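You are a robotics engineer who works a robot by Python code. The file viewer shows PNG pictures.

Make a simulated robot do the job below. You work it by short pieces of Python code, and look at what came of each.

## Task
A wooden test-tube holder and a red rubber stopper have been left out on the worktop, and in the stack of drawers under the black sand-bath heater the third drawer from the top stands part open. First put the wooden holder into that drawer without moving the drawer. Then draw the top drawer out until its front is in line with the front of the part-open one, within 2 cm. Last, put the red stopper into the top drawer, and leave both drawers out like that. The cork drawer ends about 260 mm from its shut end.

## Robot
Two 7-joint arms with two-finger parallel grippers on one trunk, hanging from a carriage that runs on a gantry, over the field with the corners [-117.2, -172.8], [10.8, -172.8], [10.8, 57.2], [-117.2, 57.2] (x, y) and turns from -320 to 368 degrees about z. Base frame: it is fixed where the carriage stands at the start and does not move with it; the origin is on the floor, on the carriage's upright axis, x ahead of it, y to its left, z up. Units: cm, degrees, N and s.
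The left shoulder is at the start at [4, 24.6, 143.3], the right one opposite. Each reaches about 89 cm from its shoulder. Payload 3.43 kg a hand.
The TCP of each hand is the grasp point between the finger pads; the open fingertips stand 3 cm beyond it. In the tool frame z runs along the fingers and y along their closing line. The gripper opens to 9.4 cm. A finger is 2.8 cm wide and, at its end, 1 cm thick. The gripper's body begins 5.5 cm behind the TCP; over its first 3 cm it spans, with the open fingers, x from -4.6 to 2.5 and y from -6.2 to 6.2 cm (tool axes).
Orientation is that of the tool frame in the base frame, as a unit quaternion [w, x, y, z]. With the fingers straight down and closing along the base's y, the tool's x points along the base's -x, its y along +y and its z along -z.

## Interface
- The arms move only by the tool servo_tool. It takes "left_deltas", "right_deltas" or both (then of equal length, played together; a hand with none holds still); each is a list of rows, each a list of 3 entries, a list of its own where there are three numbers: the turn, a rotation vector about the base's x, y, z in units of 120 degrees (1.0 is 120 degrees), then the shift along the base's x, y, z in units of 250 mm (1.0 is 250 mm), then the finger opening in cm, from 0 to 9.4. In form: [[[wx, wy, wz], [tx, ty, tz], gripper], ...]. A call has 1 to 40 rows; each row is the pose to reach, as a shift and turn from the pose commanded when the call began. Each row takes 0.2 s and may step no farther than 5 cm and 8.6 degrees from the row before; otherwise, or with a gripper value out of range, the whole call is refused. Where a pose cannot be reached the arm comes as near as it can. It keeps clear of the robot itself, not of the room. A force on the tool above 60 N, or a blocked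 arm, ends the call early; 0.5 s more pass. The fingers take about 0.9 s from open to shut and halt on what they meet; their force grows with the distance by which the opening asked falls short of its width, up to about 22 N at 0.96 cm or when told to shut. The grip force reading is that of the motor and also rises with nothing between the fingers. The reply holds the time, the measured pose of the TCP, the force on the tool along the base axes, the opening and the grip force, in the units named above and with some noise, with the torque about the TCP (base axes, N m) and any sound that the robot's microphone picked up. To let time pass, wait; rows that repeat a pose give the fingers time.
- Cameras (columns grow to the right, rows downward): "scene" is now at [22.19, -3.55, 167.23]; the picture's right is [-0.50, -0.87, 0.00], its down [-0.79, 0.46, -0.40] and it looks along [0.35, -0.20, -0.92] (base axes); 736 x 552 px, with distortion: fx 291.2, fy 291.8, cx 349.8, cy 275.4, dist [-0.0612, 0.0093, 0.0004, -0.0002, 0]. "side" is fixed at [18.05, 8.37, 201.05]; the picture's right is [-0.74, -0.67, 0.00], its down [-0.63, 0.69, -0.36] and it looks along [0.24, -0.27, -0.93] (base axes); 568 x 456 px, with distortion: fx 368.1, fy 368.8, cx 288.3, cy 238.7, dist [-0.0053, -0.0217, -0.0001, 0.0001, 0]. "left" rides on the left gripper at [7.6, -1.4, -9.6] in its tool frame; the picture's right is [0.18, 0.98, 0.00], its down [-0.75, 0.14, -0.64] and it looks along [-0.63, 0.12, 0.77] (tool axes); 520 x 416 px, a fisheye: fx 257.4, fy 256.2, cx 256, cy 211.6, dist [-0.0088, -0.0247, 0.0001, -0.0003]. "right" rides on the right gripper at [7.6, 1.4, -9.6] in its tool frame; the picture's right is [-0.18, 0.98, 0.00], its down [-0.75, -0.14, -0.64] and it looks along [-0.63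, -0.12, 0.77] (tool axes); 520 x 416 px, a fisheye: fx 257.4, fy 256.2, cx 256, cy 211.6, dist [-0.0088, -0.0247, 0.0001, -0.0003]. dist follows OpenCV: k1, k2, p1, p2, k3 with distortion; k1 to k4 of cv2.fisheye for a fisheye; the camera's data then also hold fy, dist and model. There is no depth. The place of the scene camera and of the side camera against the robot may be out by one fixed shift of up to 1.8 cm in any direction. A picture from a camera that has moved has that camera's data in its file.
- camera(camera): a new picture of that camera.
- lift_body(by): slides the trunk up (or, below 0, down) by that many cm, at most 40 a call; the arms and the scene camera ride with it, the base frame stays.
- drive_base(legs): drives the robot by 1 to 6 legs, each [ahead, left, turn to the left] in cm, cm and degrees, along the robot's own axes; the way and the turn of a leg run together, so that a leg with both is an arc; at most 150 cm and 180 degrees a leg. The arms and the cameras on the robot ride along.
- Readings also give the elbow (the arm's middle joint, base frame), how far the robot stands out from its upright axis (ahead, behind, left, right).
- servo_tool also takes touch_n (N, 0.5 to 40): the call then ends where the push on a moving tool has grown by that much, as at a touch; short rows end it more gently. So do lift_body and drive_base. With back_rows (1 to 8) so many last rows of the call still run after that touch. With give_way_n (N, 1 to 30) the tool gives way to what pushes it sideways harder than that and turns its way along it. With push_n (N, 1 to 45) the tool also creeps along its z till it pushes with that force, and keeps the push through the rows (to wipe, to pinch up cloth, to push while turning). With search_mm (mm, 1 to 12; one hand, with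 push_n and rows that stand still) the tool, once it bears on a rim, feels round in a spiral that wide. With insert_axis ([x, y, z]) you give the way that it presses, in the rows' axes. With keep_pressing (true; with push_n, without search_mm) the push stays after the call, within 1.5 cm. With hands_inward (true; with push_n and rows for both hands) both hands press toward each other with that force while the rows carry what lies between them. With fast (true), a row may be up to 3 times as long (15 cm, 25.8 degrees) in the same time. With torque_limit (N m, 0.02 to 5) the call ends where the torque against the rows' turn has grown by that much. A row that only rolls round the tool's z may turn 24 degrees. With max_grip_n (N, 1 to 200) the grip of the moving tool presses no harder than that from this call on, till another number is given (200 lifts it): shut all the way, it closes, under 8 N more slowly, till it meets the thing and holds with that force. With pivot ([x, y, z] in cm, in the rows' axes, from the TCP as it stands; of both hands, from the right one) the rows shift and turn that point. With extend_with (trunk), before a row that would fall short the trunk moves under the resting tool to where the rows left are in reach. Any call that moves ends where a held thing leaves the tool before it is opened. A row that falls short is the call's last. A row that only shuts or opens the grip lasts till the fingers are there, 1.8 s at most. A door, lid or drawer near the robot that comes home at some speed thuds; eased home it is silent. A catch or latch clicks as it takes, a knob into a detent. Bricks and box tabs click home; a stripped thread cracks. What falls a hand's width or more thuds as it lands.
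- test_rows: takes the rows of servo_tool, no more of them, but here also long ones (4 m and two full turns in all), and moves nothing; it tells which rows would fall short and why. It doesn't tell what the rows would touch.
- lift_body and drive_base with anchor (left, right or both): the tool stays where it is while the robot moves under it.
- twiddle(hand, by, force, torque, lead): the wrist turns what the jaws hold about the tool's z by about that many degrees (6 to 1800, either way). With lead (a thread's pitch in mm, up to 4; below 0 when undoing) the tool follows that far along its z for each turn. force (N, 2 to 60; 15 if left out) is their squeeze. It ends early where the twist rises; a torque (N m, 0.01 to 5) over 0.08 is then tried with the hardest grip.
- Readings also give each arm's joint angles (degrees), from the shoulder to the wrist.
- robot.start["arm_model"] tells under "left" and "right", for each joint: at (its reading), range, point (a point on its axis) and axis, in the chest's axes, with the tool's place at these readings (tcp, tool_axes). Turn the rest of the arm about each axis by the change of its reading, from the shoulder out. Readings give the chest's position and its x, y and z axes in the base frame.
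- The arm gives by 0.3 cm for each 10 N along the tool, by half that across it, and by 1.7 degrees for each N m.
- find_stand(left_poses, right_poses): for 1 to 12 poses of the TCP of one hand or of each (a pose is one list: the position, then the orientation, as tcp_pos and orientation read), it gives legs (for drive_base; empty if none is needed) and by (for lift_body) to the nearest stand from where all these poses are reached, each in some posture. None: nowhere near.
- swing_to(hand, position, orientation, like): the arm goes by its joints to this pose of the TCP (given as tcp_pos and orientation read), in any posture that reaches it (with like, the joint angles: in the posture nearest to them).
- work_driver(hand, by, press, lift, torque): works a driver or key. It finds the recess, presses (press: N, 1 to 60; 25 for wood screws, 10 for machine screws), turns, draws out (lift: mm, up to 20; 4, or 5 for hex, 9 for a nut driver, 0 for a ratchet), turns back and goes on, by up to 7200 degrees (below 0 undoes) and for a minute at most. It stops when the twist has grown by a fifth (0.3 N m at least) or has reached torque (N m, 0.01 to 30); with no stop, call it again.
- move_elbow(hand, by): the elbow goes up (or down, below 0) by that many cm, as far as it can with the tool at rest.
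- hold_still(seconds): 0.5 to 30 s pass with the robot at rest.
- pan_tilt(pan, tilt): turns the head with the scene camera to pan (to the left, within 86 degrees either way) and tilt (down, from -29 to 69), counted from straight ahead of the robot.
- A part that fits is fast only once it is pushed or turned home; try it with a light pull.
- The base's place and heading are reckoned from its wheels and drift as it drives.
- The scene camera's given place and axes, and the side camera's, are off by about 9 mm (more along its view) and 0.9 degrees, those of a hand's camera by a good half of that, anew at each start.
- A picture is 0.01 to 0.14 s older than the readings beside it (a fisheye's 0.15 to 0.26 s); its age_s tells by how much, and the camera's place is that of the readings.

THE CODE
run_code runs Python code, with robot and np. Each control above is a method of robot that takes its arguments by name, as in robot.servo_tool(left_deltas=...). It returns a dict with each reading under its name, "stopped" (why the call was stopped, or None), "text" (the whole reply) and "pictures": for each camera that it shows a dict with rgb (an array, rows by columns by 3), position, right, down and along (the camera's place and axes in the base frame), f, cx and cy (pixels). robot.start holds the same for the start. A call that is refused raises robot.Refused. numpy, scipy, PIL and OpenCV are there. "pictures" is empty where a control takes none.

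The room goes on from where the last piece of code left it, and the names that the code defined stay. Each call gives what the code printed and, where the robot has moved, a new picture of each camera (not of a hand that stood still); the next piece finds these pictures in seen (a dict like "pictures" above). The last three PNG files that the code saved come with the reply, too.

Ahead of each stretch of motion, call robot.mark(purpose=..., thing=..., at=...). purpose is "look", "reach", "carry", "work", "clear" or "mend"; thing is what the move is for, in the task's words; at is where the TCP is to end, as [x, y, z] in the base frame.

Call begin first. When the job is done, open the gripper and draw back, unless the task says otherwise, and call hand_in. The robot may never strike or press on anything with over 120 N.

Request:
begin()

```text
The code runs in /workdir/runs/start0.
clock: 0.0
left_tcp_pos: [57.47, 6.68, 121.65]
left_orientation: [0.0, 0.0, 1.0, 0.0]
left_ft_force: [0.7, -0.2, -0.2]
left_ft_torque: [-0.02, 0.0, 0.0]
left_width: 9.41
left_grasp_force: 0.1
left_joint angles: [103.1, 9.4, -104.4, 67.6, -83.6, 16.6, 147.5]
left_elbow: [37.11, 27.14, 150.46]
right_tcp_pos: [38.66, -36.86, 121.24]
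right_orientation: [0.0, 0.001, 1.0, 0.0]
right_ft_force: [0.2, -0.2, -0.4]
right_ft_torque: [0.01, 0.0, -0.04]
right_width: 9.4
right_grasp_force: 0.0
right_joint angles: [-26.0, 130.9, 13.3, 125.2, -53.7, 19.0, 145.9]
right_elbow: [16.68, -49.84, 162.45]
trunk travel left (down, up): [-58.6, 19.5]
robot x, y, heading: [0.48, -0.19, 0.1]
stands out: [62.8, 9.4, 35.0, 58.2]
chest position: [0.03, -0.11, 143.28]
chest axes: [[1.0, 0.0, 0.0], [0.0, 1.0, 0.0], [0.0, 0.0, 1.0]]
head pan, tilt: [-29.9, 66.3]
at 0 s; pictures: scene, right, left, side
```

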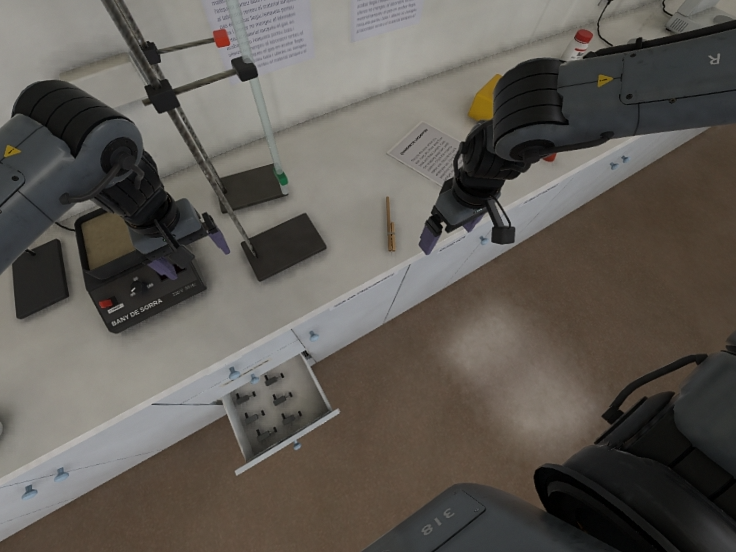

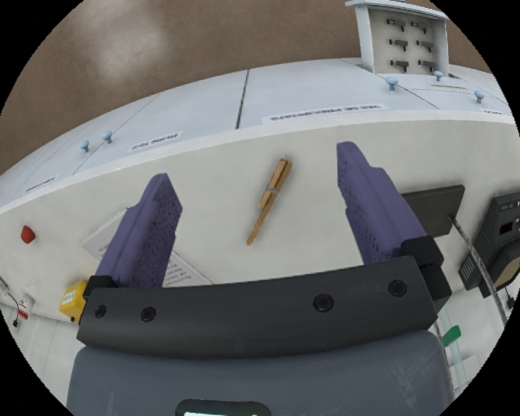

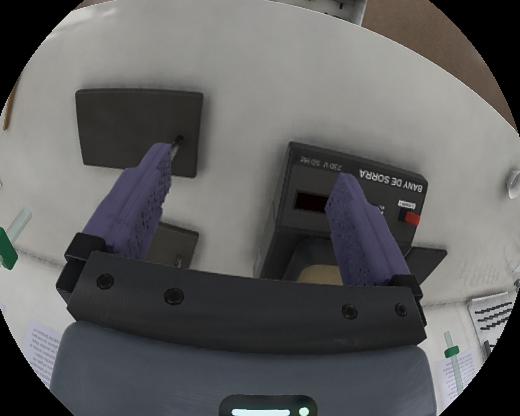

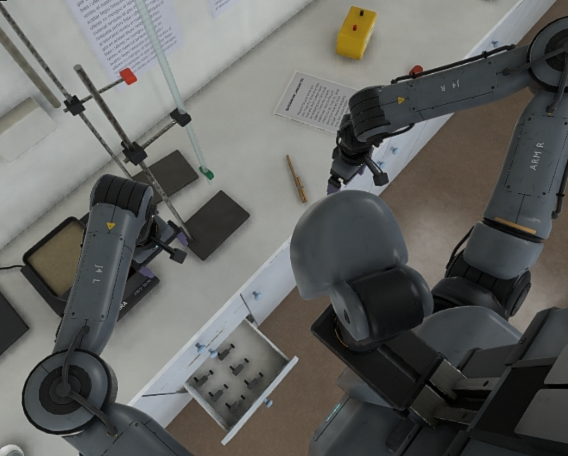

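```python
import cv2, json
from PIL import Image
s=robot.start
print(s.keys())
for k,v in s['pictures'].items():
    print(k,{a:(b if a!='rgb' else b.shape) for a,b in v.items()})
print(s['arm_model'])
def save(img,name,box=None,sc=2):
    im=Image.fromarray(np.asarray(img).astype(np.uint8))
    if box: im=im.crop(box)
    im=im.resize((int(im.width*sc),int(im.height*sc)),Image.BICUBIC)
    im.save(name)
P0=s['pictures']
save(P0['scene']['rgb'],'a.png',None,2)
save(P0['side']['rgb'],'b.png',None,2.5)
save(P0['right']['rgb'],'c.png',None,2.5)
import os; print(os.listdir('.'))
```

```text
dict_keys(['stopped', 'text', 'clock', 'left_tcp_pos', 'left_orientation', 'left_ft_force', 'left_ft_torque', 'left_width', 'left_grasp_force', 'left_joint angles', 'left_elbow', 'right_tcp_pos', 'right_orientation', 'right_ft_force', 'right_ft_torque', 'right_width', 'right_grasp_force', 'right_joint angles', 'right_elbow', 'trunk travel left (down, up)', 'robot x, y, heading', 'stands out', 'chest position', 'chest axes', 'head pan, tilt', 'pictures', 'arm_model'])
scene {'position': array([ 22.19,  -3.55, 167.23]), 'right': array([-0.4981, -0.8671,  0.    ]), 'down': array([-0.7942,  0.4562, -0.4014]), 'along': array([ 0.348 , -0.1999, -0.9159]), 'f': 291.2, 'cx': 349.8, 'cy': 275.4, 'fy': 291.8, 'dist': array([-0.0612,  0.0093,  0.0004, -0.0002,  0.    ]), 'model': 'radial', 'age_s': 0.024, 'rgb': (552, 736, 3)}
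right {'position': array([ 30.9 , -35.46, 130.86]), 'right': array([1.856e-01, 9.827e-01, 9.000e-04]), 'down': array([ 0.7535, -0.1428,  0.6418]), 'along': array([ 0.6308, -0.1184, -0.7669]), 'f': 257.4, 'cx': 256.0, 'cy': 211.6, 'fy': 256.2, 'dist': array([-0.0088, -0.0247,  0.0001, -0.0003]), 'model': 'fisheye', 'age_s': 0.193, 'rgb': (416, 520, 3)}
left {'position': array([ 49.94,   5.2 , 131.19]), 'right': array([-0.1843,  0.9828,  0.0022]), 'down': array([0.7532, 0.1398, 0.6426]), 'along': array([ 0.6313,  0.1201, -0.7662]), 'f': 257.4, 'cx': 256.0, 'cy': 211.6, 'fy': 256.2, 'dist': array([-0.0088, -0.0247,  0.0001, -0.0003]), 'model': 'fisheye', 'age_s': 0.257, 'rgb': (416, 520, 3)}
side {'position': array([ 18.05,   8.37, 201.05]), 'right': array([-0.7383, -0.6744,  0.    ]), 'down': array([-0.6285,  0.688 , -0.3629]), 'along': array([ 0.2447, -0.2679, -0.9318]), 'f': 368.1, 'cx': 288.3, 'cy': 238.7, 'fy': 368.8, 'dist': array([-0.0053, -0.0217, -0.0001,  0.0001,  0.    ]), 'model': 'radial', 'age_s': 0.025, 'rgb': (456, 568, 3)}
{'left': {'at': [103.09, 9.37, -104.42, 67.56, -83.65, 16.58, 147.47], 'range': [[-66.0, 170.0], [-23.0, 147.0], [-147.0, 147.0], [2.0, 144.0], [-84.0, 84.0], [-115.0, 115.0], [-172.0, 172.0]], 'point': [[4.0, 17.32, 0.0], [4.0, 24.62, 0.0], [13.77, 26.27, 2.27], [37.22, 27.15, 6.92], [55.62, 5.52, 4.82], [57.5, 6.72, -2.67], [57.5, 6.72, -8.17]], 'axis': [[0.0, -1.0, 0.0], [-0.2264, 0.0, 0.974], [-0.961, -0.1629, -0.2234], [0.1798, 0.2456, -0.9525], [-0.8081, -0.5153, -0.2854], [-0.5376, 0.8432, -0.0002], [-0.0001, 0.0002, 1.0]], 'slides': [False, False, False, False, False, False, False], 'tcp': [57.5, 6.72, -21.67], 'tool_axes': [[-1.0, 0.0001, -0.0001], [0.0001, 1.0, -0.0002], [0.0001, -0.0002, -1.0]]}, 'right': {'at': [-26.01, 130.93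, 13.34, 125.19, -53.68, 19.0, 145.9], 'range': [[-66.0, 170.0], [-23.0, 147.0], [-147.0, 147.0], [2.0, 144.0], [-84.0, 84.0], [-115.0, 115.0], [-172.0, 172.0]], 'point': [[4.0, -17.32, 0.0], [4.0, -24.62, 0.0], [6.92, -32.3, 5.99], [16.71, -49.74, 19.11], [36.46, -35.58, 4.27], [38.57, -37.0, -3.12], [38.57, -37.0, -8.62]], 'axis': [[0.0, -1.0, 0.0], [-0.8987, 0.0, 0.4385], [0.2873, -0.7555, 0.5888], [0.115, 0.6375, 0.7618], [0.7829, -0.5302, 0.3256], [0.5608, 0.828, 0.0], [0.0, 0.0, -1.0]], 'slides': [False, False, False, False, False, False, False], 'tcp': [38.57, -37.0, -22.12], 'tool_axes': [[-1.0, 0.0002, 0.0], [0.0002, 1.0, 0.0], [0.0, 0.0, -1.0]]}}
['now.json', '.link', '.new', 'a.png', '.mark', 'c.png', '.shown', 'printed.txt', 'pics', 'b.png']
at 0 s; pictures: a.png, b.png, c.png
```

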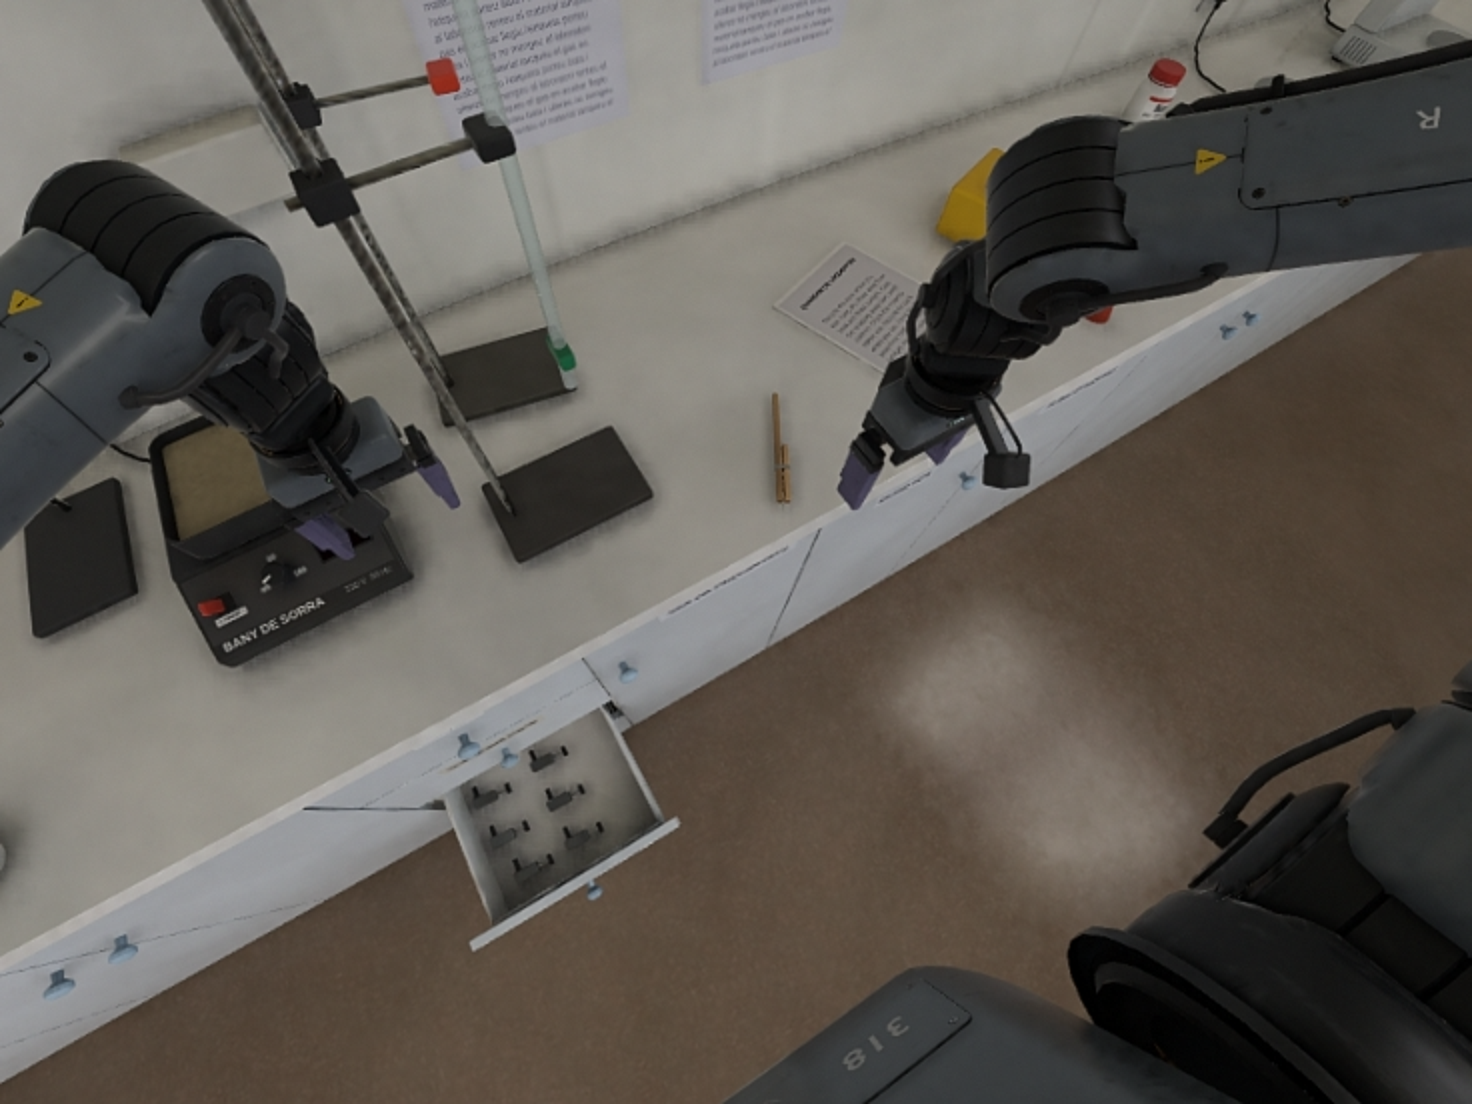

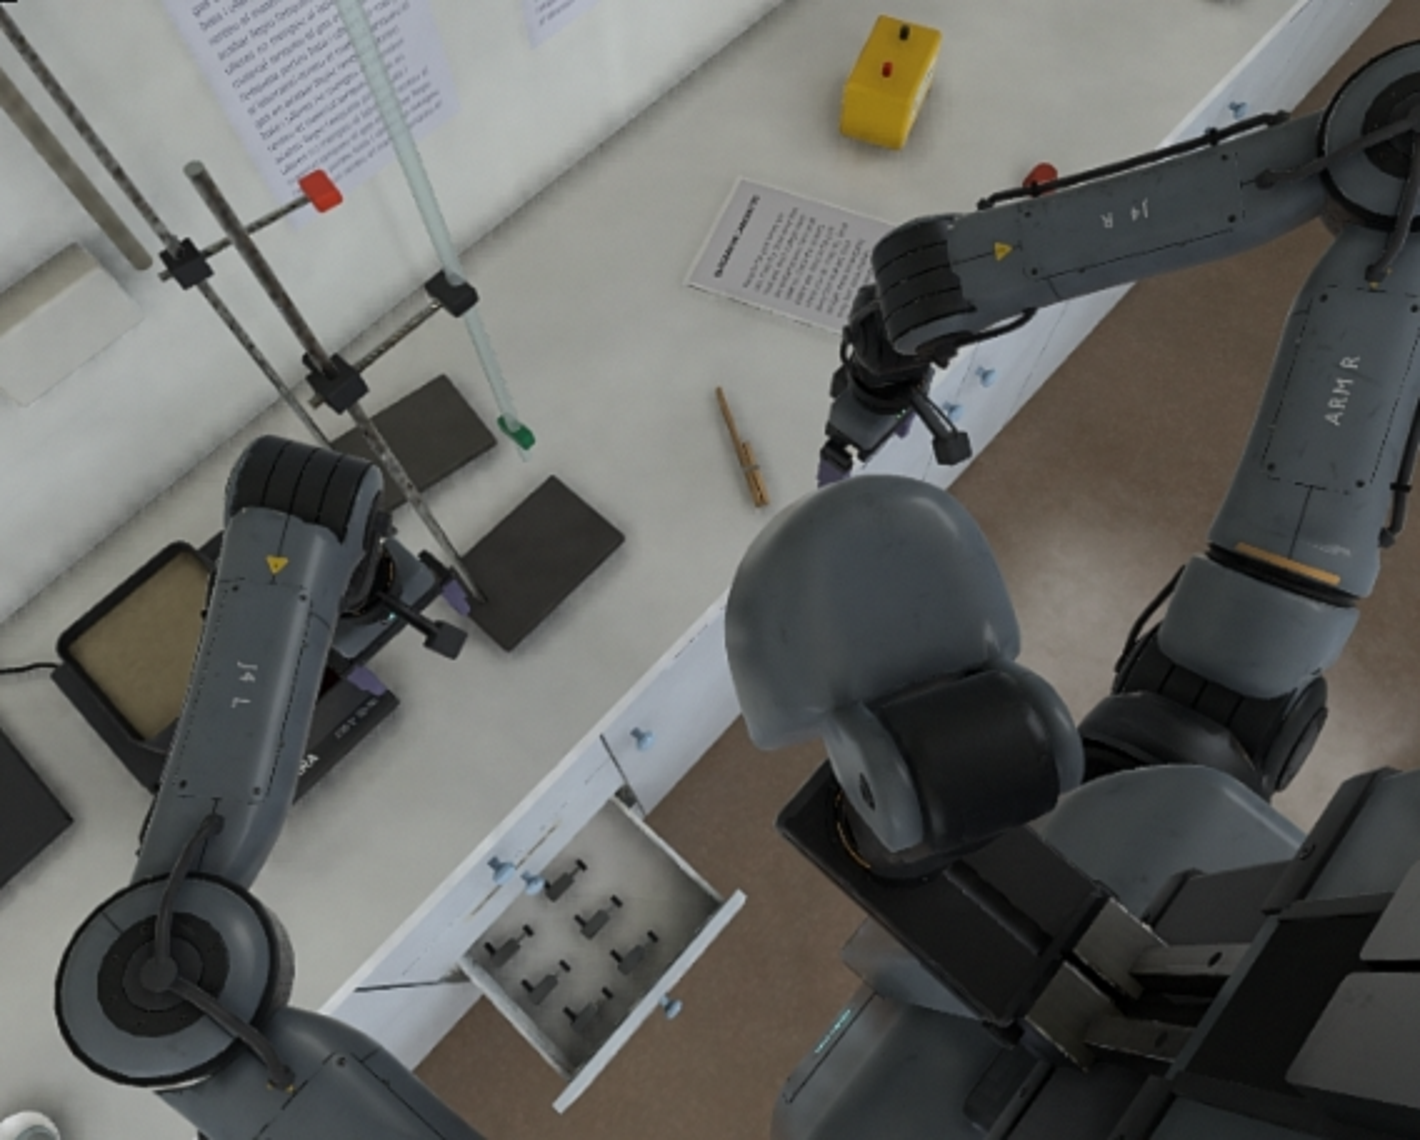

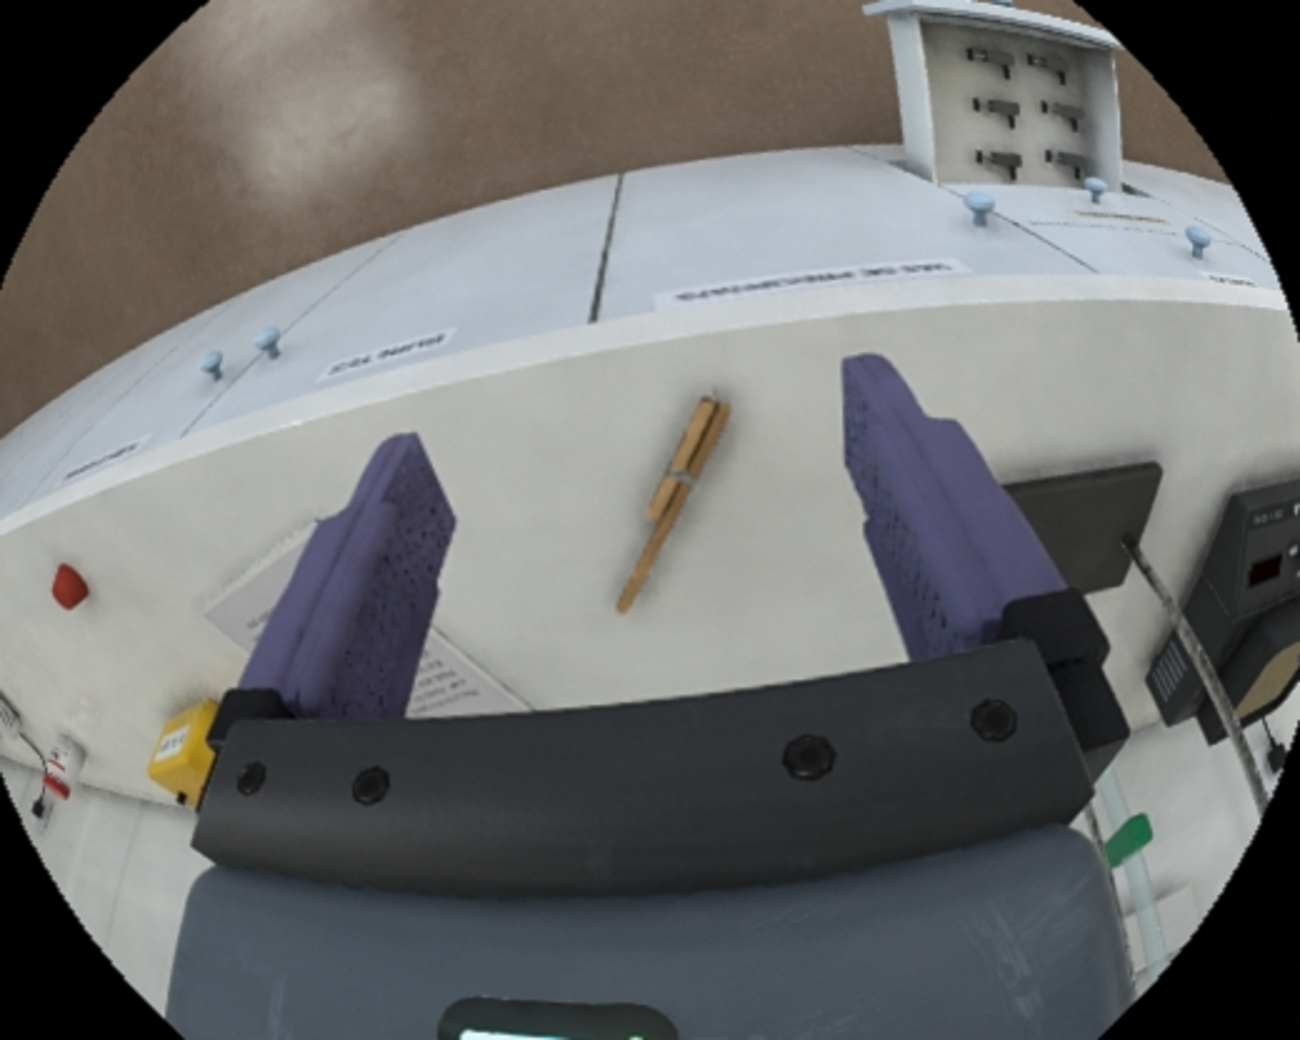

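```python
from PIL import ImageDraw
from scipy.spatial.transform import Rotation as Rot
def Kof(p): return np.array([[p['f'],0,p['cx']],[0,p['fy'],p['cy']],[0,0,1.]])
def Rof(p): return np.array([p['right'],p['down'],p['along']]).T
def ray(p,uv):
    a=np.array([[uv]],float)
    if p['model']=='fisheye': n=cv2.fisheye.undistortPoints(a,Kof(p),np.array(p['dist'],float))[0,0]
    else: n=cv2.undistortPointsIter(a,Kof(p),np.array(p['dist'],float),None,None,(3,100,1e-9))[0,0]
    d=Rof(p)@np.array([n[0],n[1],1.]); return np.array(p['position'],float),d/np.linalg.norm(d)
def proj(p,X):
    X=np.atleast_2d(np.array(X,float)); c=(X-p['position'])@Rof(p)
    if p['model']=='fisheye':
        r=np.hypot(c[:,0],c[:,1]); th=np.arctan2(r,c[:,2]); k=p['dist']
        td=th*(1+k[0]*th**2+k[1]*th**4+k[2]*th**6+k[3]*th**8)
        return np.c_[p['cx']+p['f']*td*c[:,0]/r,p['cy']+p['fy']*td*c[:,1]/r]
    return cv2.projectPoints(c,np.zeros(3),np.zeros(3),Kof(p),np.array(p['dist'],float))[0][:,0]
def tri(obs):
    A=np.zeros((3,3));b=np.zeros(3);rs=[]
    for p,uv in obs:
        o,d=ray(p,uv);M=np.eye(3)-np.outer(d,d);A+=M;b+=M@o;rs.append((o,M))
    X=np.linalg.solve(A,b); return X.round(2),[round(float(np.linalg.norm(M@(X-o))),2) for o,M in rs]
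def onp(p,uv,ax,val):
    o,d=ray(p,uv); return (o+d*(val-o[ax])/d[ax]).round(2)
def zoom(p,name,box,sc=6,pts=None,gamma=1,step=10):
    a=np.asarray(p['rgb']).astype(float)
    a=(255*(a/255)**gamma).astype(np.uint8)
    im=Image.fromarray(a).crop(box); im=im.resize((int(im.width*sc),int(im.height*sc)),Image.BICUBIC)
    d=ImageDraw.Draw(im)
    for x in range((box[0]+step-1)//step*step,box[2],step):
        X=(x-box[0]+.5)*sc; d.line([X,0,X,8],fill='yellow'); d.text((X-8,9),str(x),fill='yellow')
    for y in range((box[1]+step-1)//step*step,box[3],step):
        Y=(y-box[1]+.5)*sc; d.line([0,Y,8,Y],fill='yellow'); d.text((10,Y-5),str(y),fill='yellow')
    if pts is not None:
        for u,v in pts:
            X=(u-box[0]+.5)*sc;Y=(v-box[1]+.5)*sc; d.ellipse([X-3,Y-3,X+3,Y+3],outline='red')
    im.save(name)
zoom(P0['scene'],'a.png',(190,310,360,490),6)
zoom(P0['side'],'b.png',(140,280,310,456),6)
zoom(P0['right'],'c.png',(335,0,520,135),6)
```

```text
at 0 s; pictures: a.png, b.png, c.png
```

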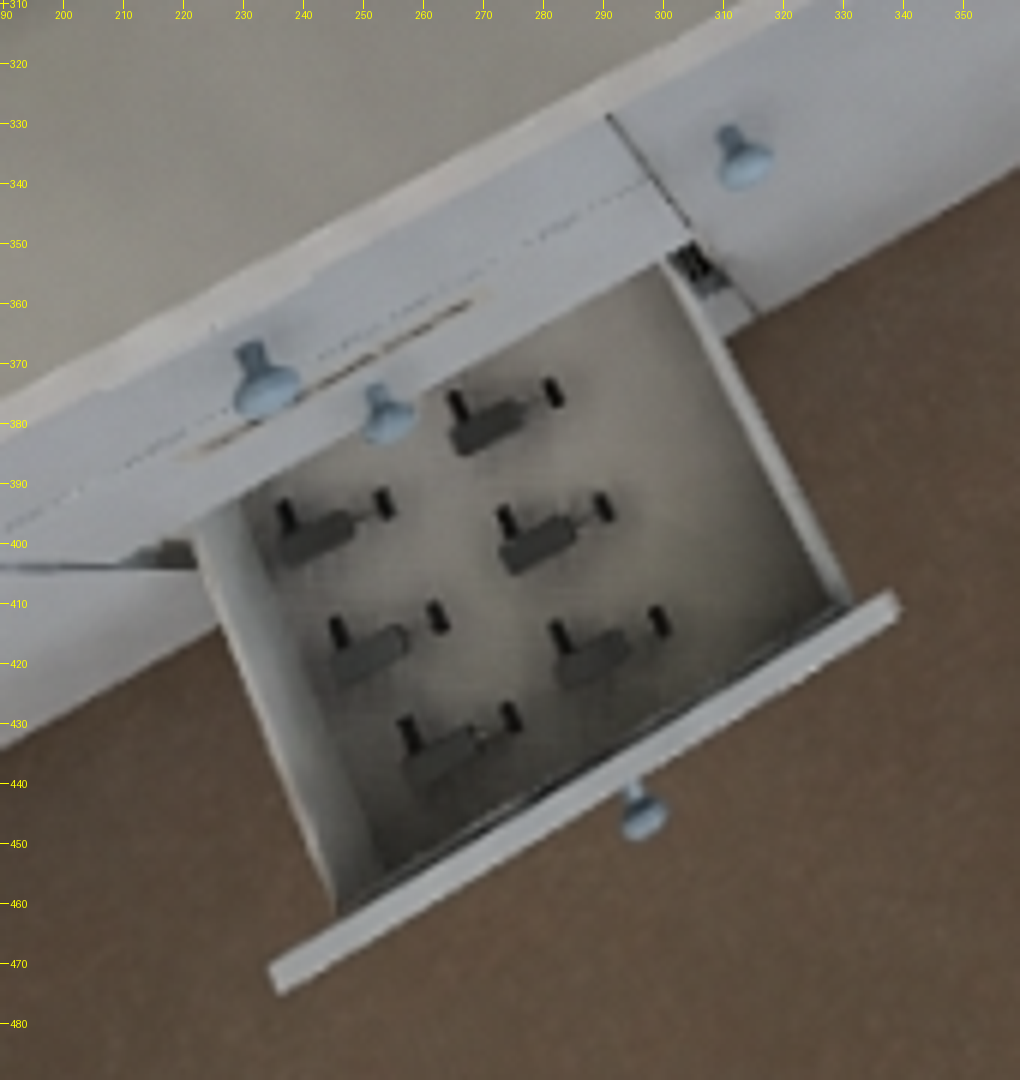

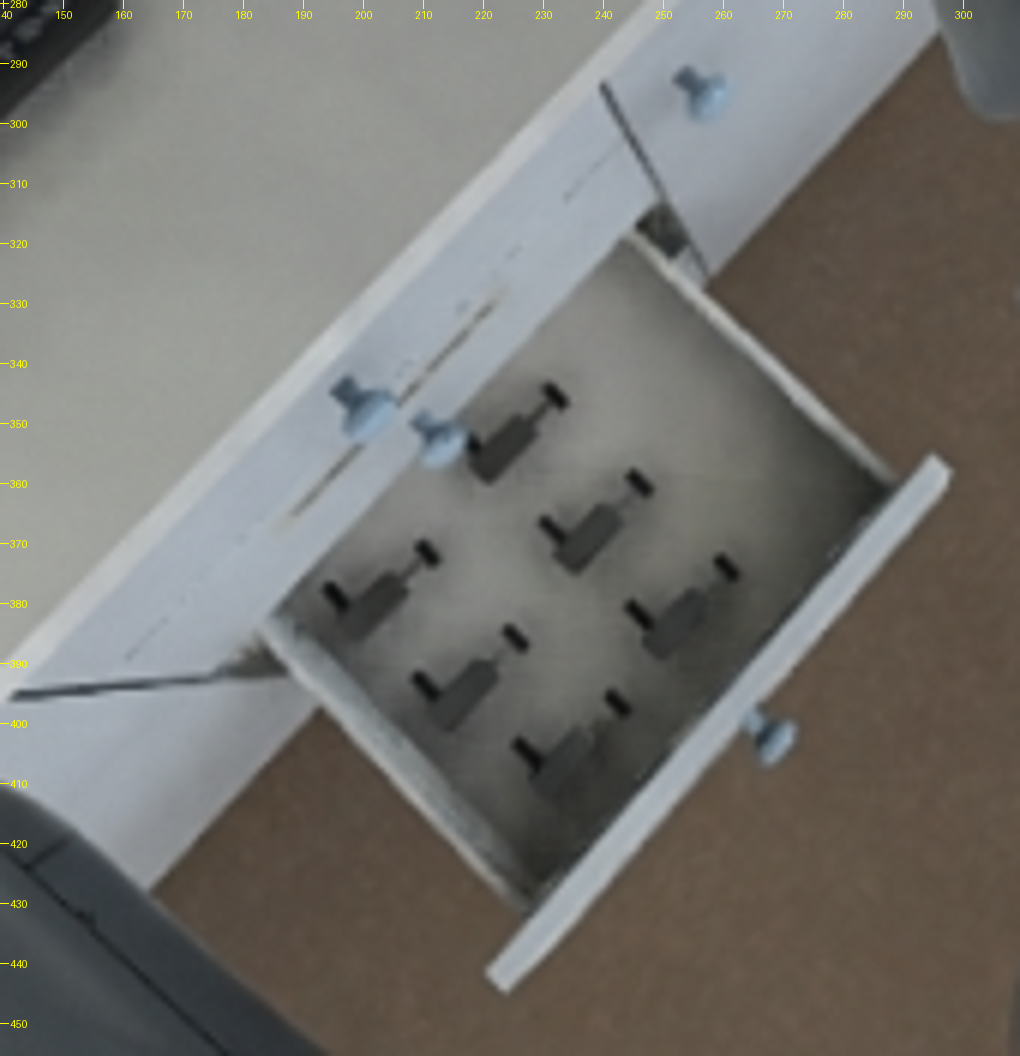

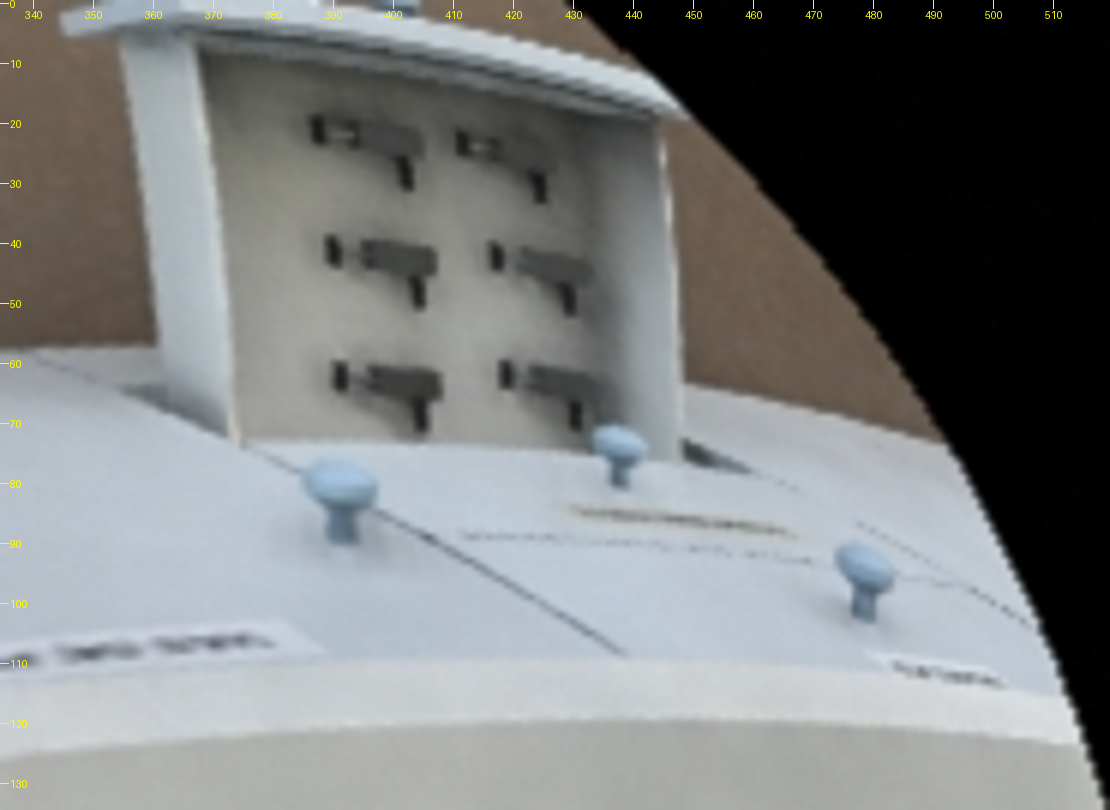

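```python
S,D,Rr,L=P0['scene'],P0['side'],P0['right'],P0['left']
F={
'knob1':dict(scene=(233.7,374.5),side=(200.7,348.5),right=(478.3,94.3)),
'knob2':dict(scene=(254,379.5),side=(212.8,353.3),right=(437.7,73.3)),
'knobdoor':dict(scene=(313.6,337.3),side=(257.2,295.4),right=(391.1,80)),
'knob3':dict(scene=(296.7,445.8),side=(268.4,402.7)),
'c1':dict(scene=(281.6,374.8),side=(231.8,345.3),right=(391,62)),
'c2':dict(scene=(289.9,393.9),side=(246,359.8),right=(390,41.3)),
'c3':dict(scene=(299.1,413),side=(260.4,374),right=(387.3,21)),
'c4':dict(scene=(253.4,393.3),side=(210.6,371.5),right=(418.7,61.7)),
'c5':dict(scene=(262.2,412.3),side=(225.3,385.8),right=(417.1,42.2)),
'c6':dict(scene=(274.5,429),side=(242.4,396.6),right=(411.3,23.3)),
'fr_r':dict(scene=(338,407.5),side=(295,355)),
'fr_l':dict(scene=(233.8,470.3),side=(220.3,441.3)),
}
for k,v in F.items():
    print(k,tri([(P0[c],uv) for c,uv in v.items()]), tri([(P0[c],uv) for c,uv in v.items() if c!='side']) if len(v)>2 else '')
zoom(P0['scene'],'a.png',(220,150,420,300),6)
zoom(P0['side'],'b.png',(160,120,360,280),6)
zoom(P0['right'],'c.png',(200,130,330,270),7)
```

```text
knob1 (array([44.63, 20.59, 80.76]), [1.15, 0.98, 0.62]) (array([44.96, 22.35, 78.73]), [0.36, 0.36])
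knob2 (array([44.63, 20.73, 60.32]), [1.36, 1.06, 0.95]) (array([45.02, 22.75, 57.18]), [0.69, 0.69])
knobdoor (array([44.94, -4.29, 72.18]), [1.25, 1.18, 0.73]) (array([45.34, -3.04, 69.26]), [0.43, 0.43])
knob3 (array([18.87, 18.14, 59.84]), [0.23, 0.23]) 
c1 (array([45.61, 14.99, 36.47]), [1.61, 1.18, 1.0]) (array([46.25, 17.26, 31.31]), [0.77, 0.77])
c2 (array([36.83, 15.07, 36.86]), [1.69, 1.19, 1.05]) (array([37.06, 17.39, 31.61]), [0.85, 0.85])
c3 (array([28.3 , 14.97, 36.86]), [1.72, 1.17, 1.18]) (array([28.08, 17.2 , 31.75]), [0.98, 0.98])
c4 (array([44.51, 28.4 , 37.16]), [1.63, 1.15, 1.0]) (array([45.09, 31.2 , 32.22]), [0.77, 0.77])
c5 (array([35.91, 28.08, 37.3 ]), [1.66, 1.12, 1.06]) (array([36.08, 30.8 , 32.45]), [0.86, 0.86])
c6 (array([27.77, 26.23, 37.14]), [1.73, 1.13, 1.13]) (array([27.57, 28.91, 32.2 ]), [0.95, 0.95])
fr_r (array([22.41,  0.42, 68.24]), [0.19, 0.19]) 
fr_l (array([22.38, 36.73, 65.64]), [0.16, 0.16])
at 0 s; pictures: a.png, b.png, c.png
```

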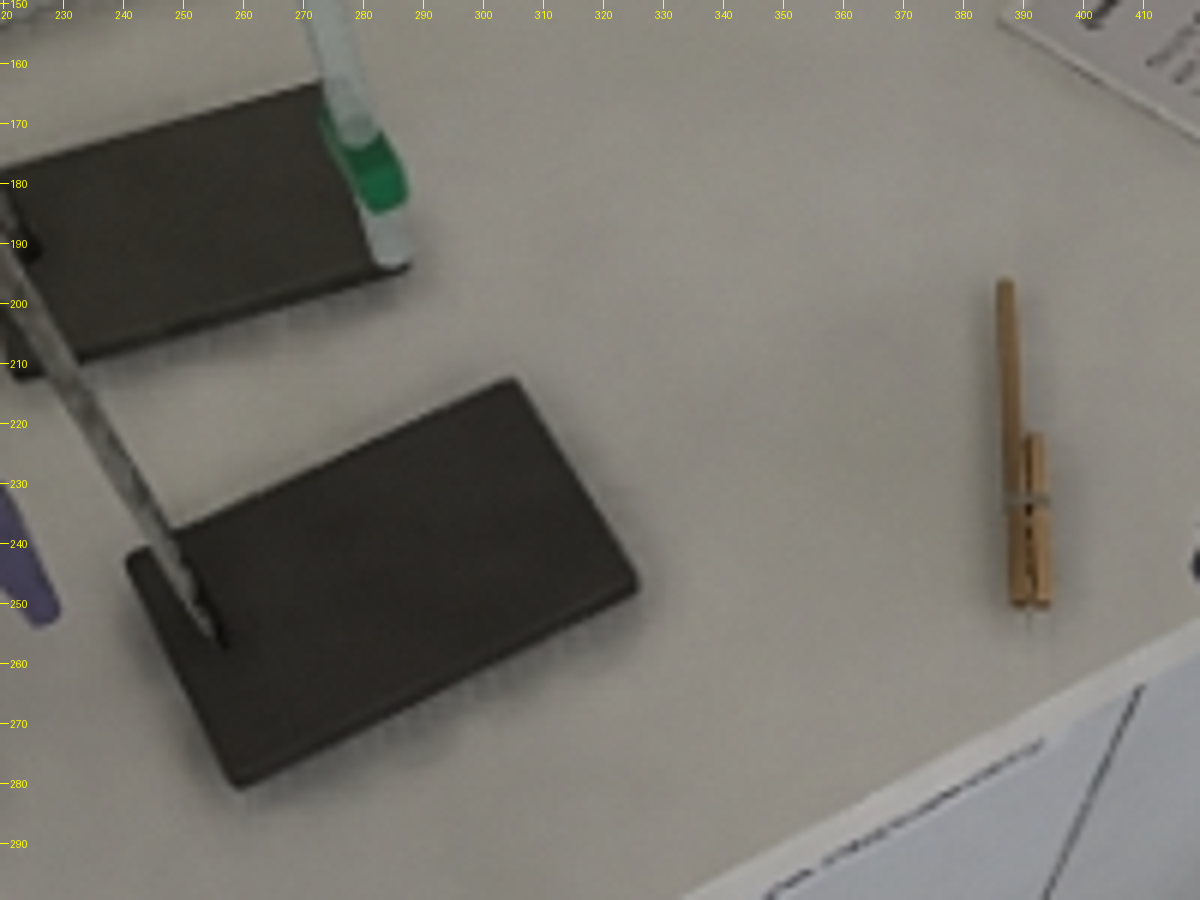

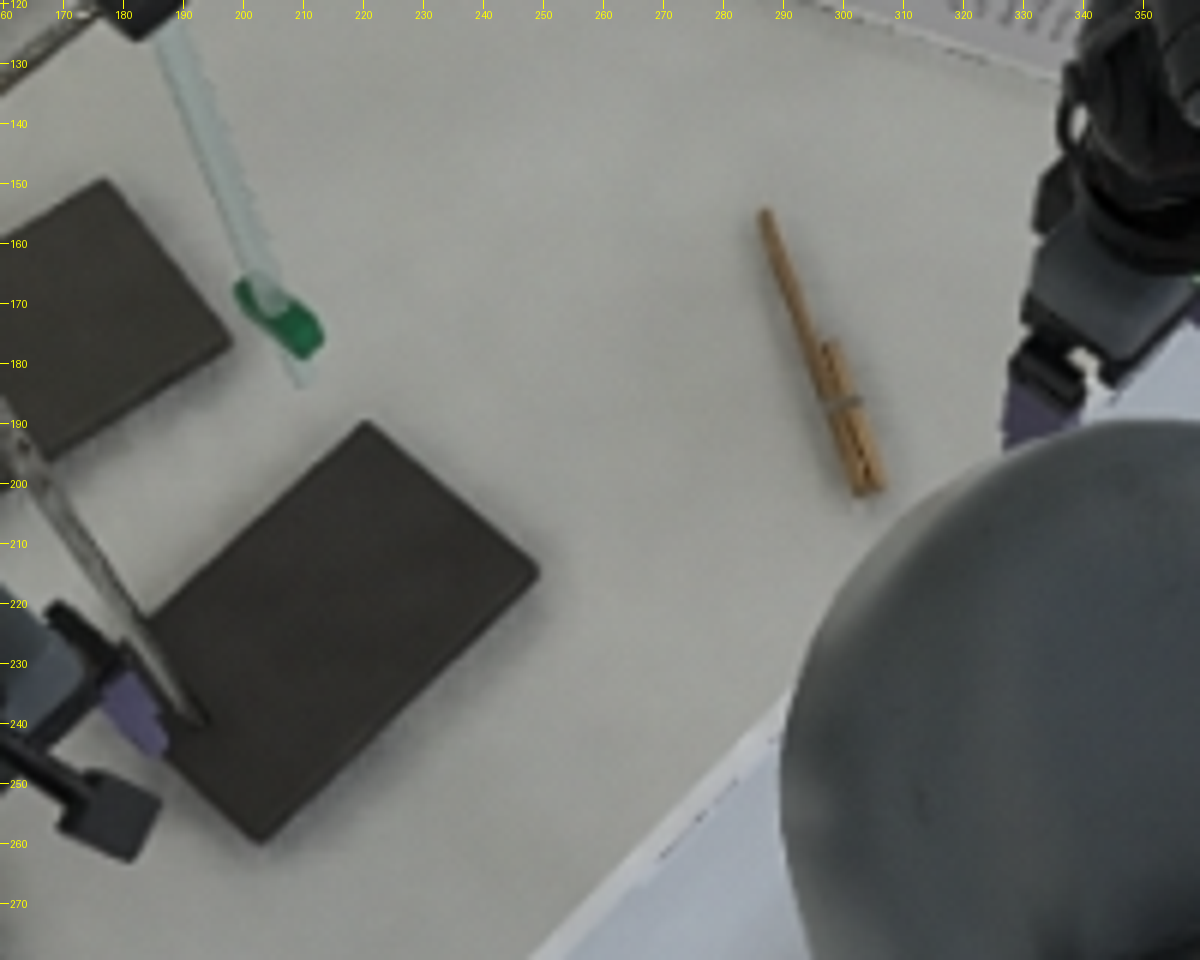

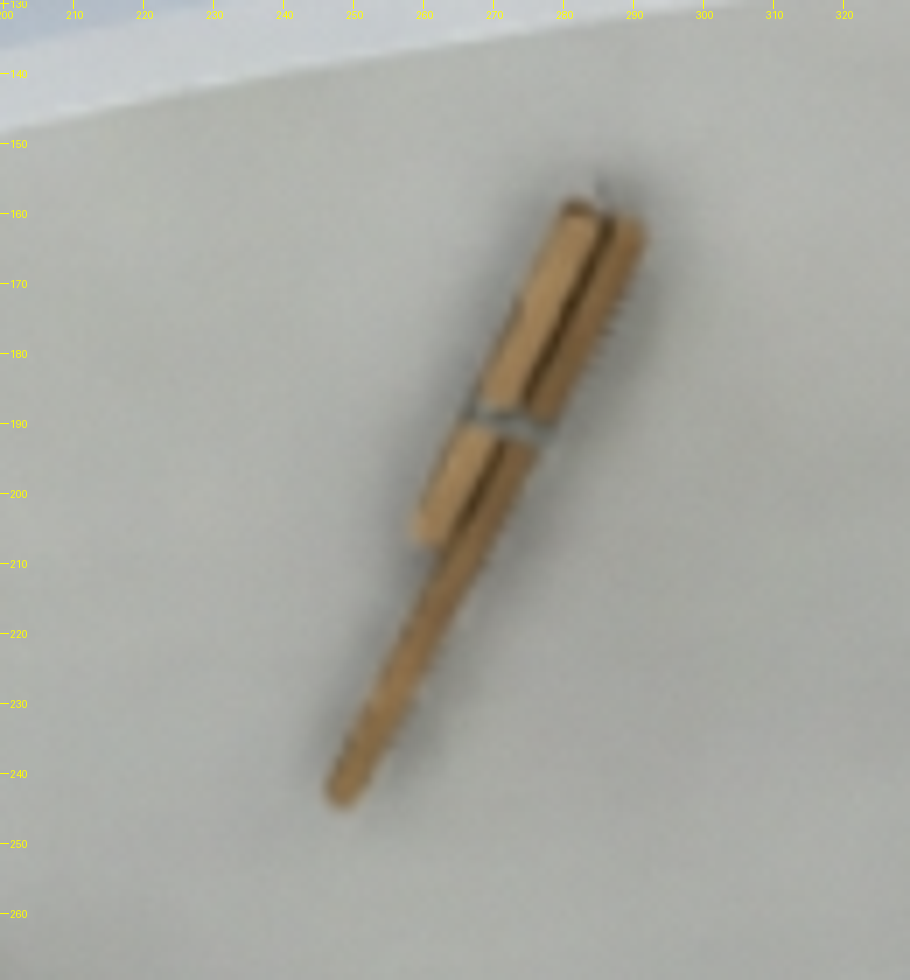

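```python
zoom(P0['left'],'a.png',(0,0,520,300),2.7,gamma=.7,step=20)
zoom(P0['scene'],'b.png',(60,190,260,350),6,gamma=.7)
zoom(P0['right'],'c.png',(380,160,520,320),7,gamma=.7)
```

```text
at 0 s; pictures: a.png, b.png, c.png
```

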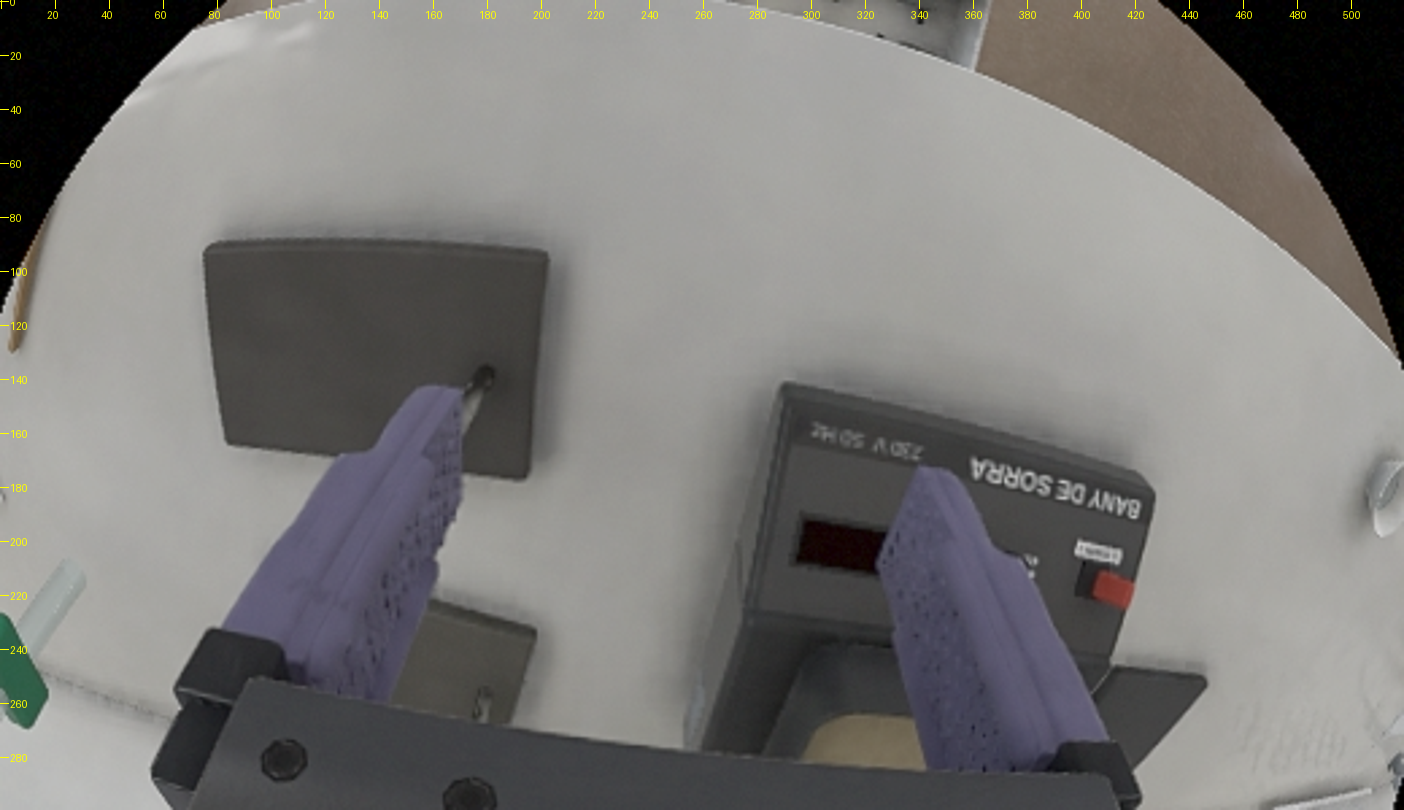

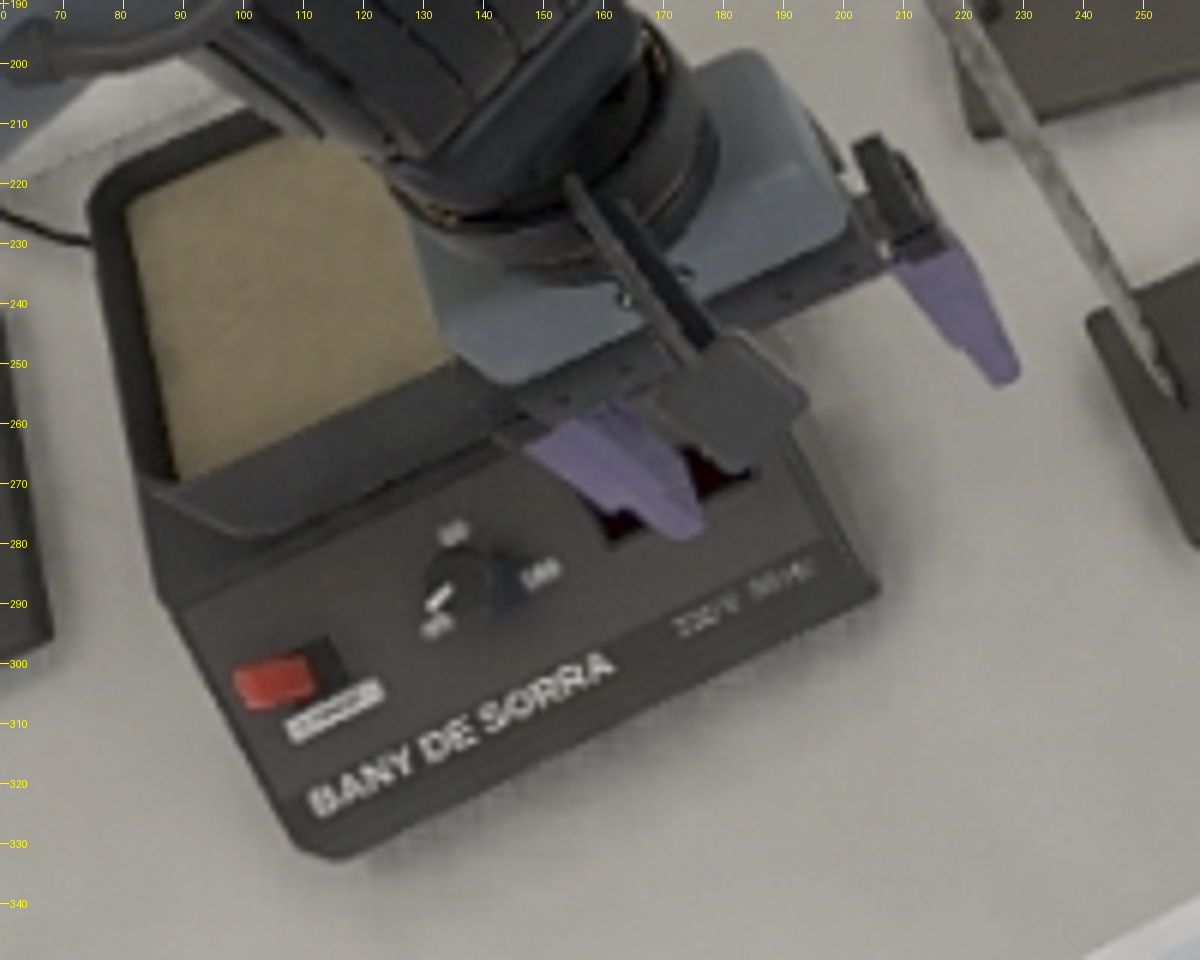

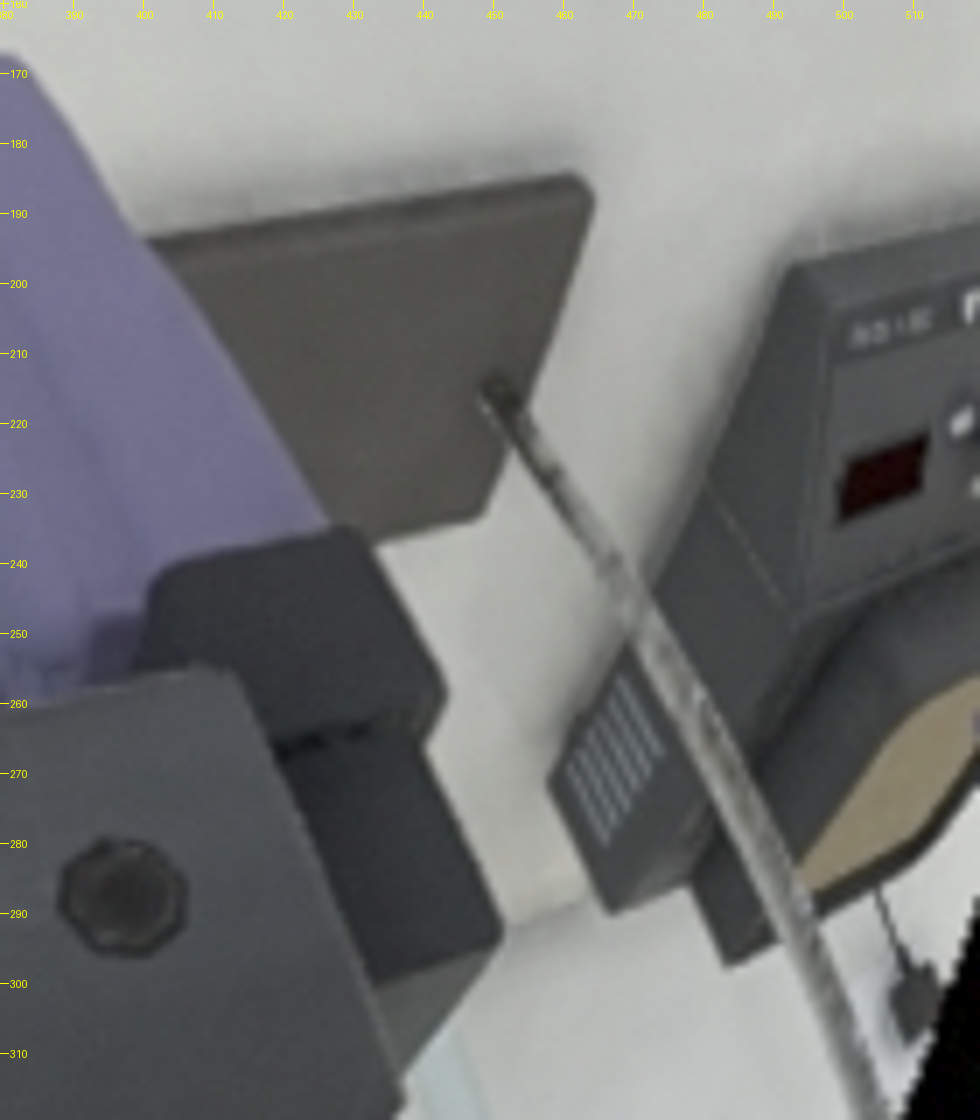

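```python
zoom(P0['side'],'a.png',(260,0,520,200),5,gamma=.8,step=10)
zoom(P0['scene'],'b.png',(380,100,640,280),5,gamma=.7)
zoom(P0['right'],'c.png',(0,120,200,330),6,gamma=.9)
```

```text
at 0 s; pictures: a.png, b.png, c.png
```

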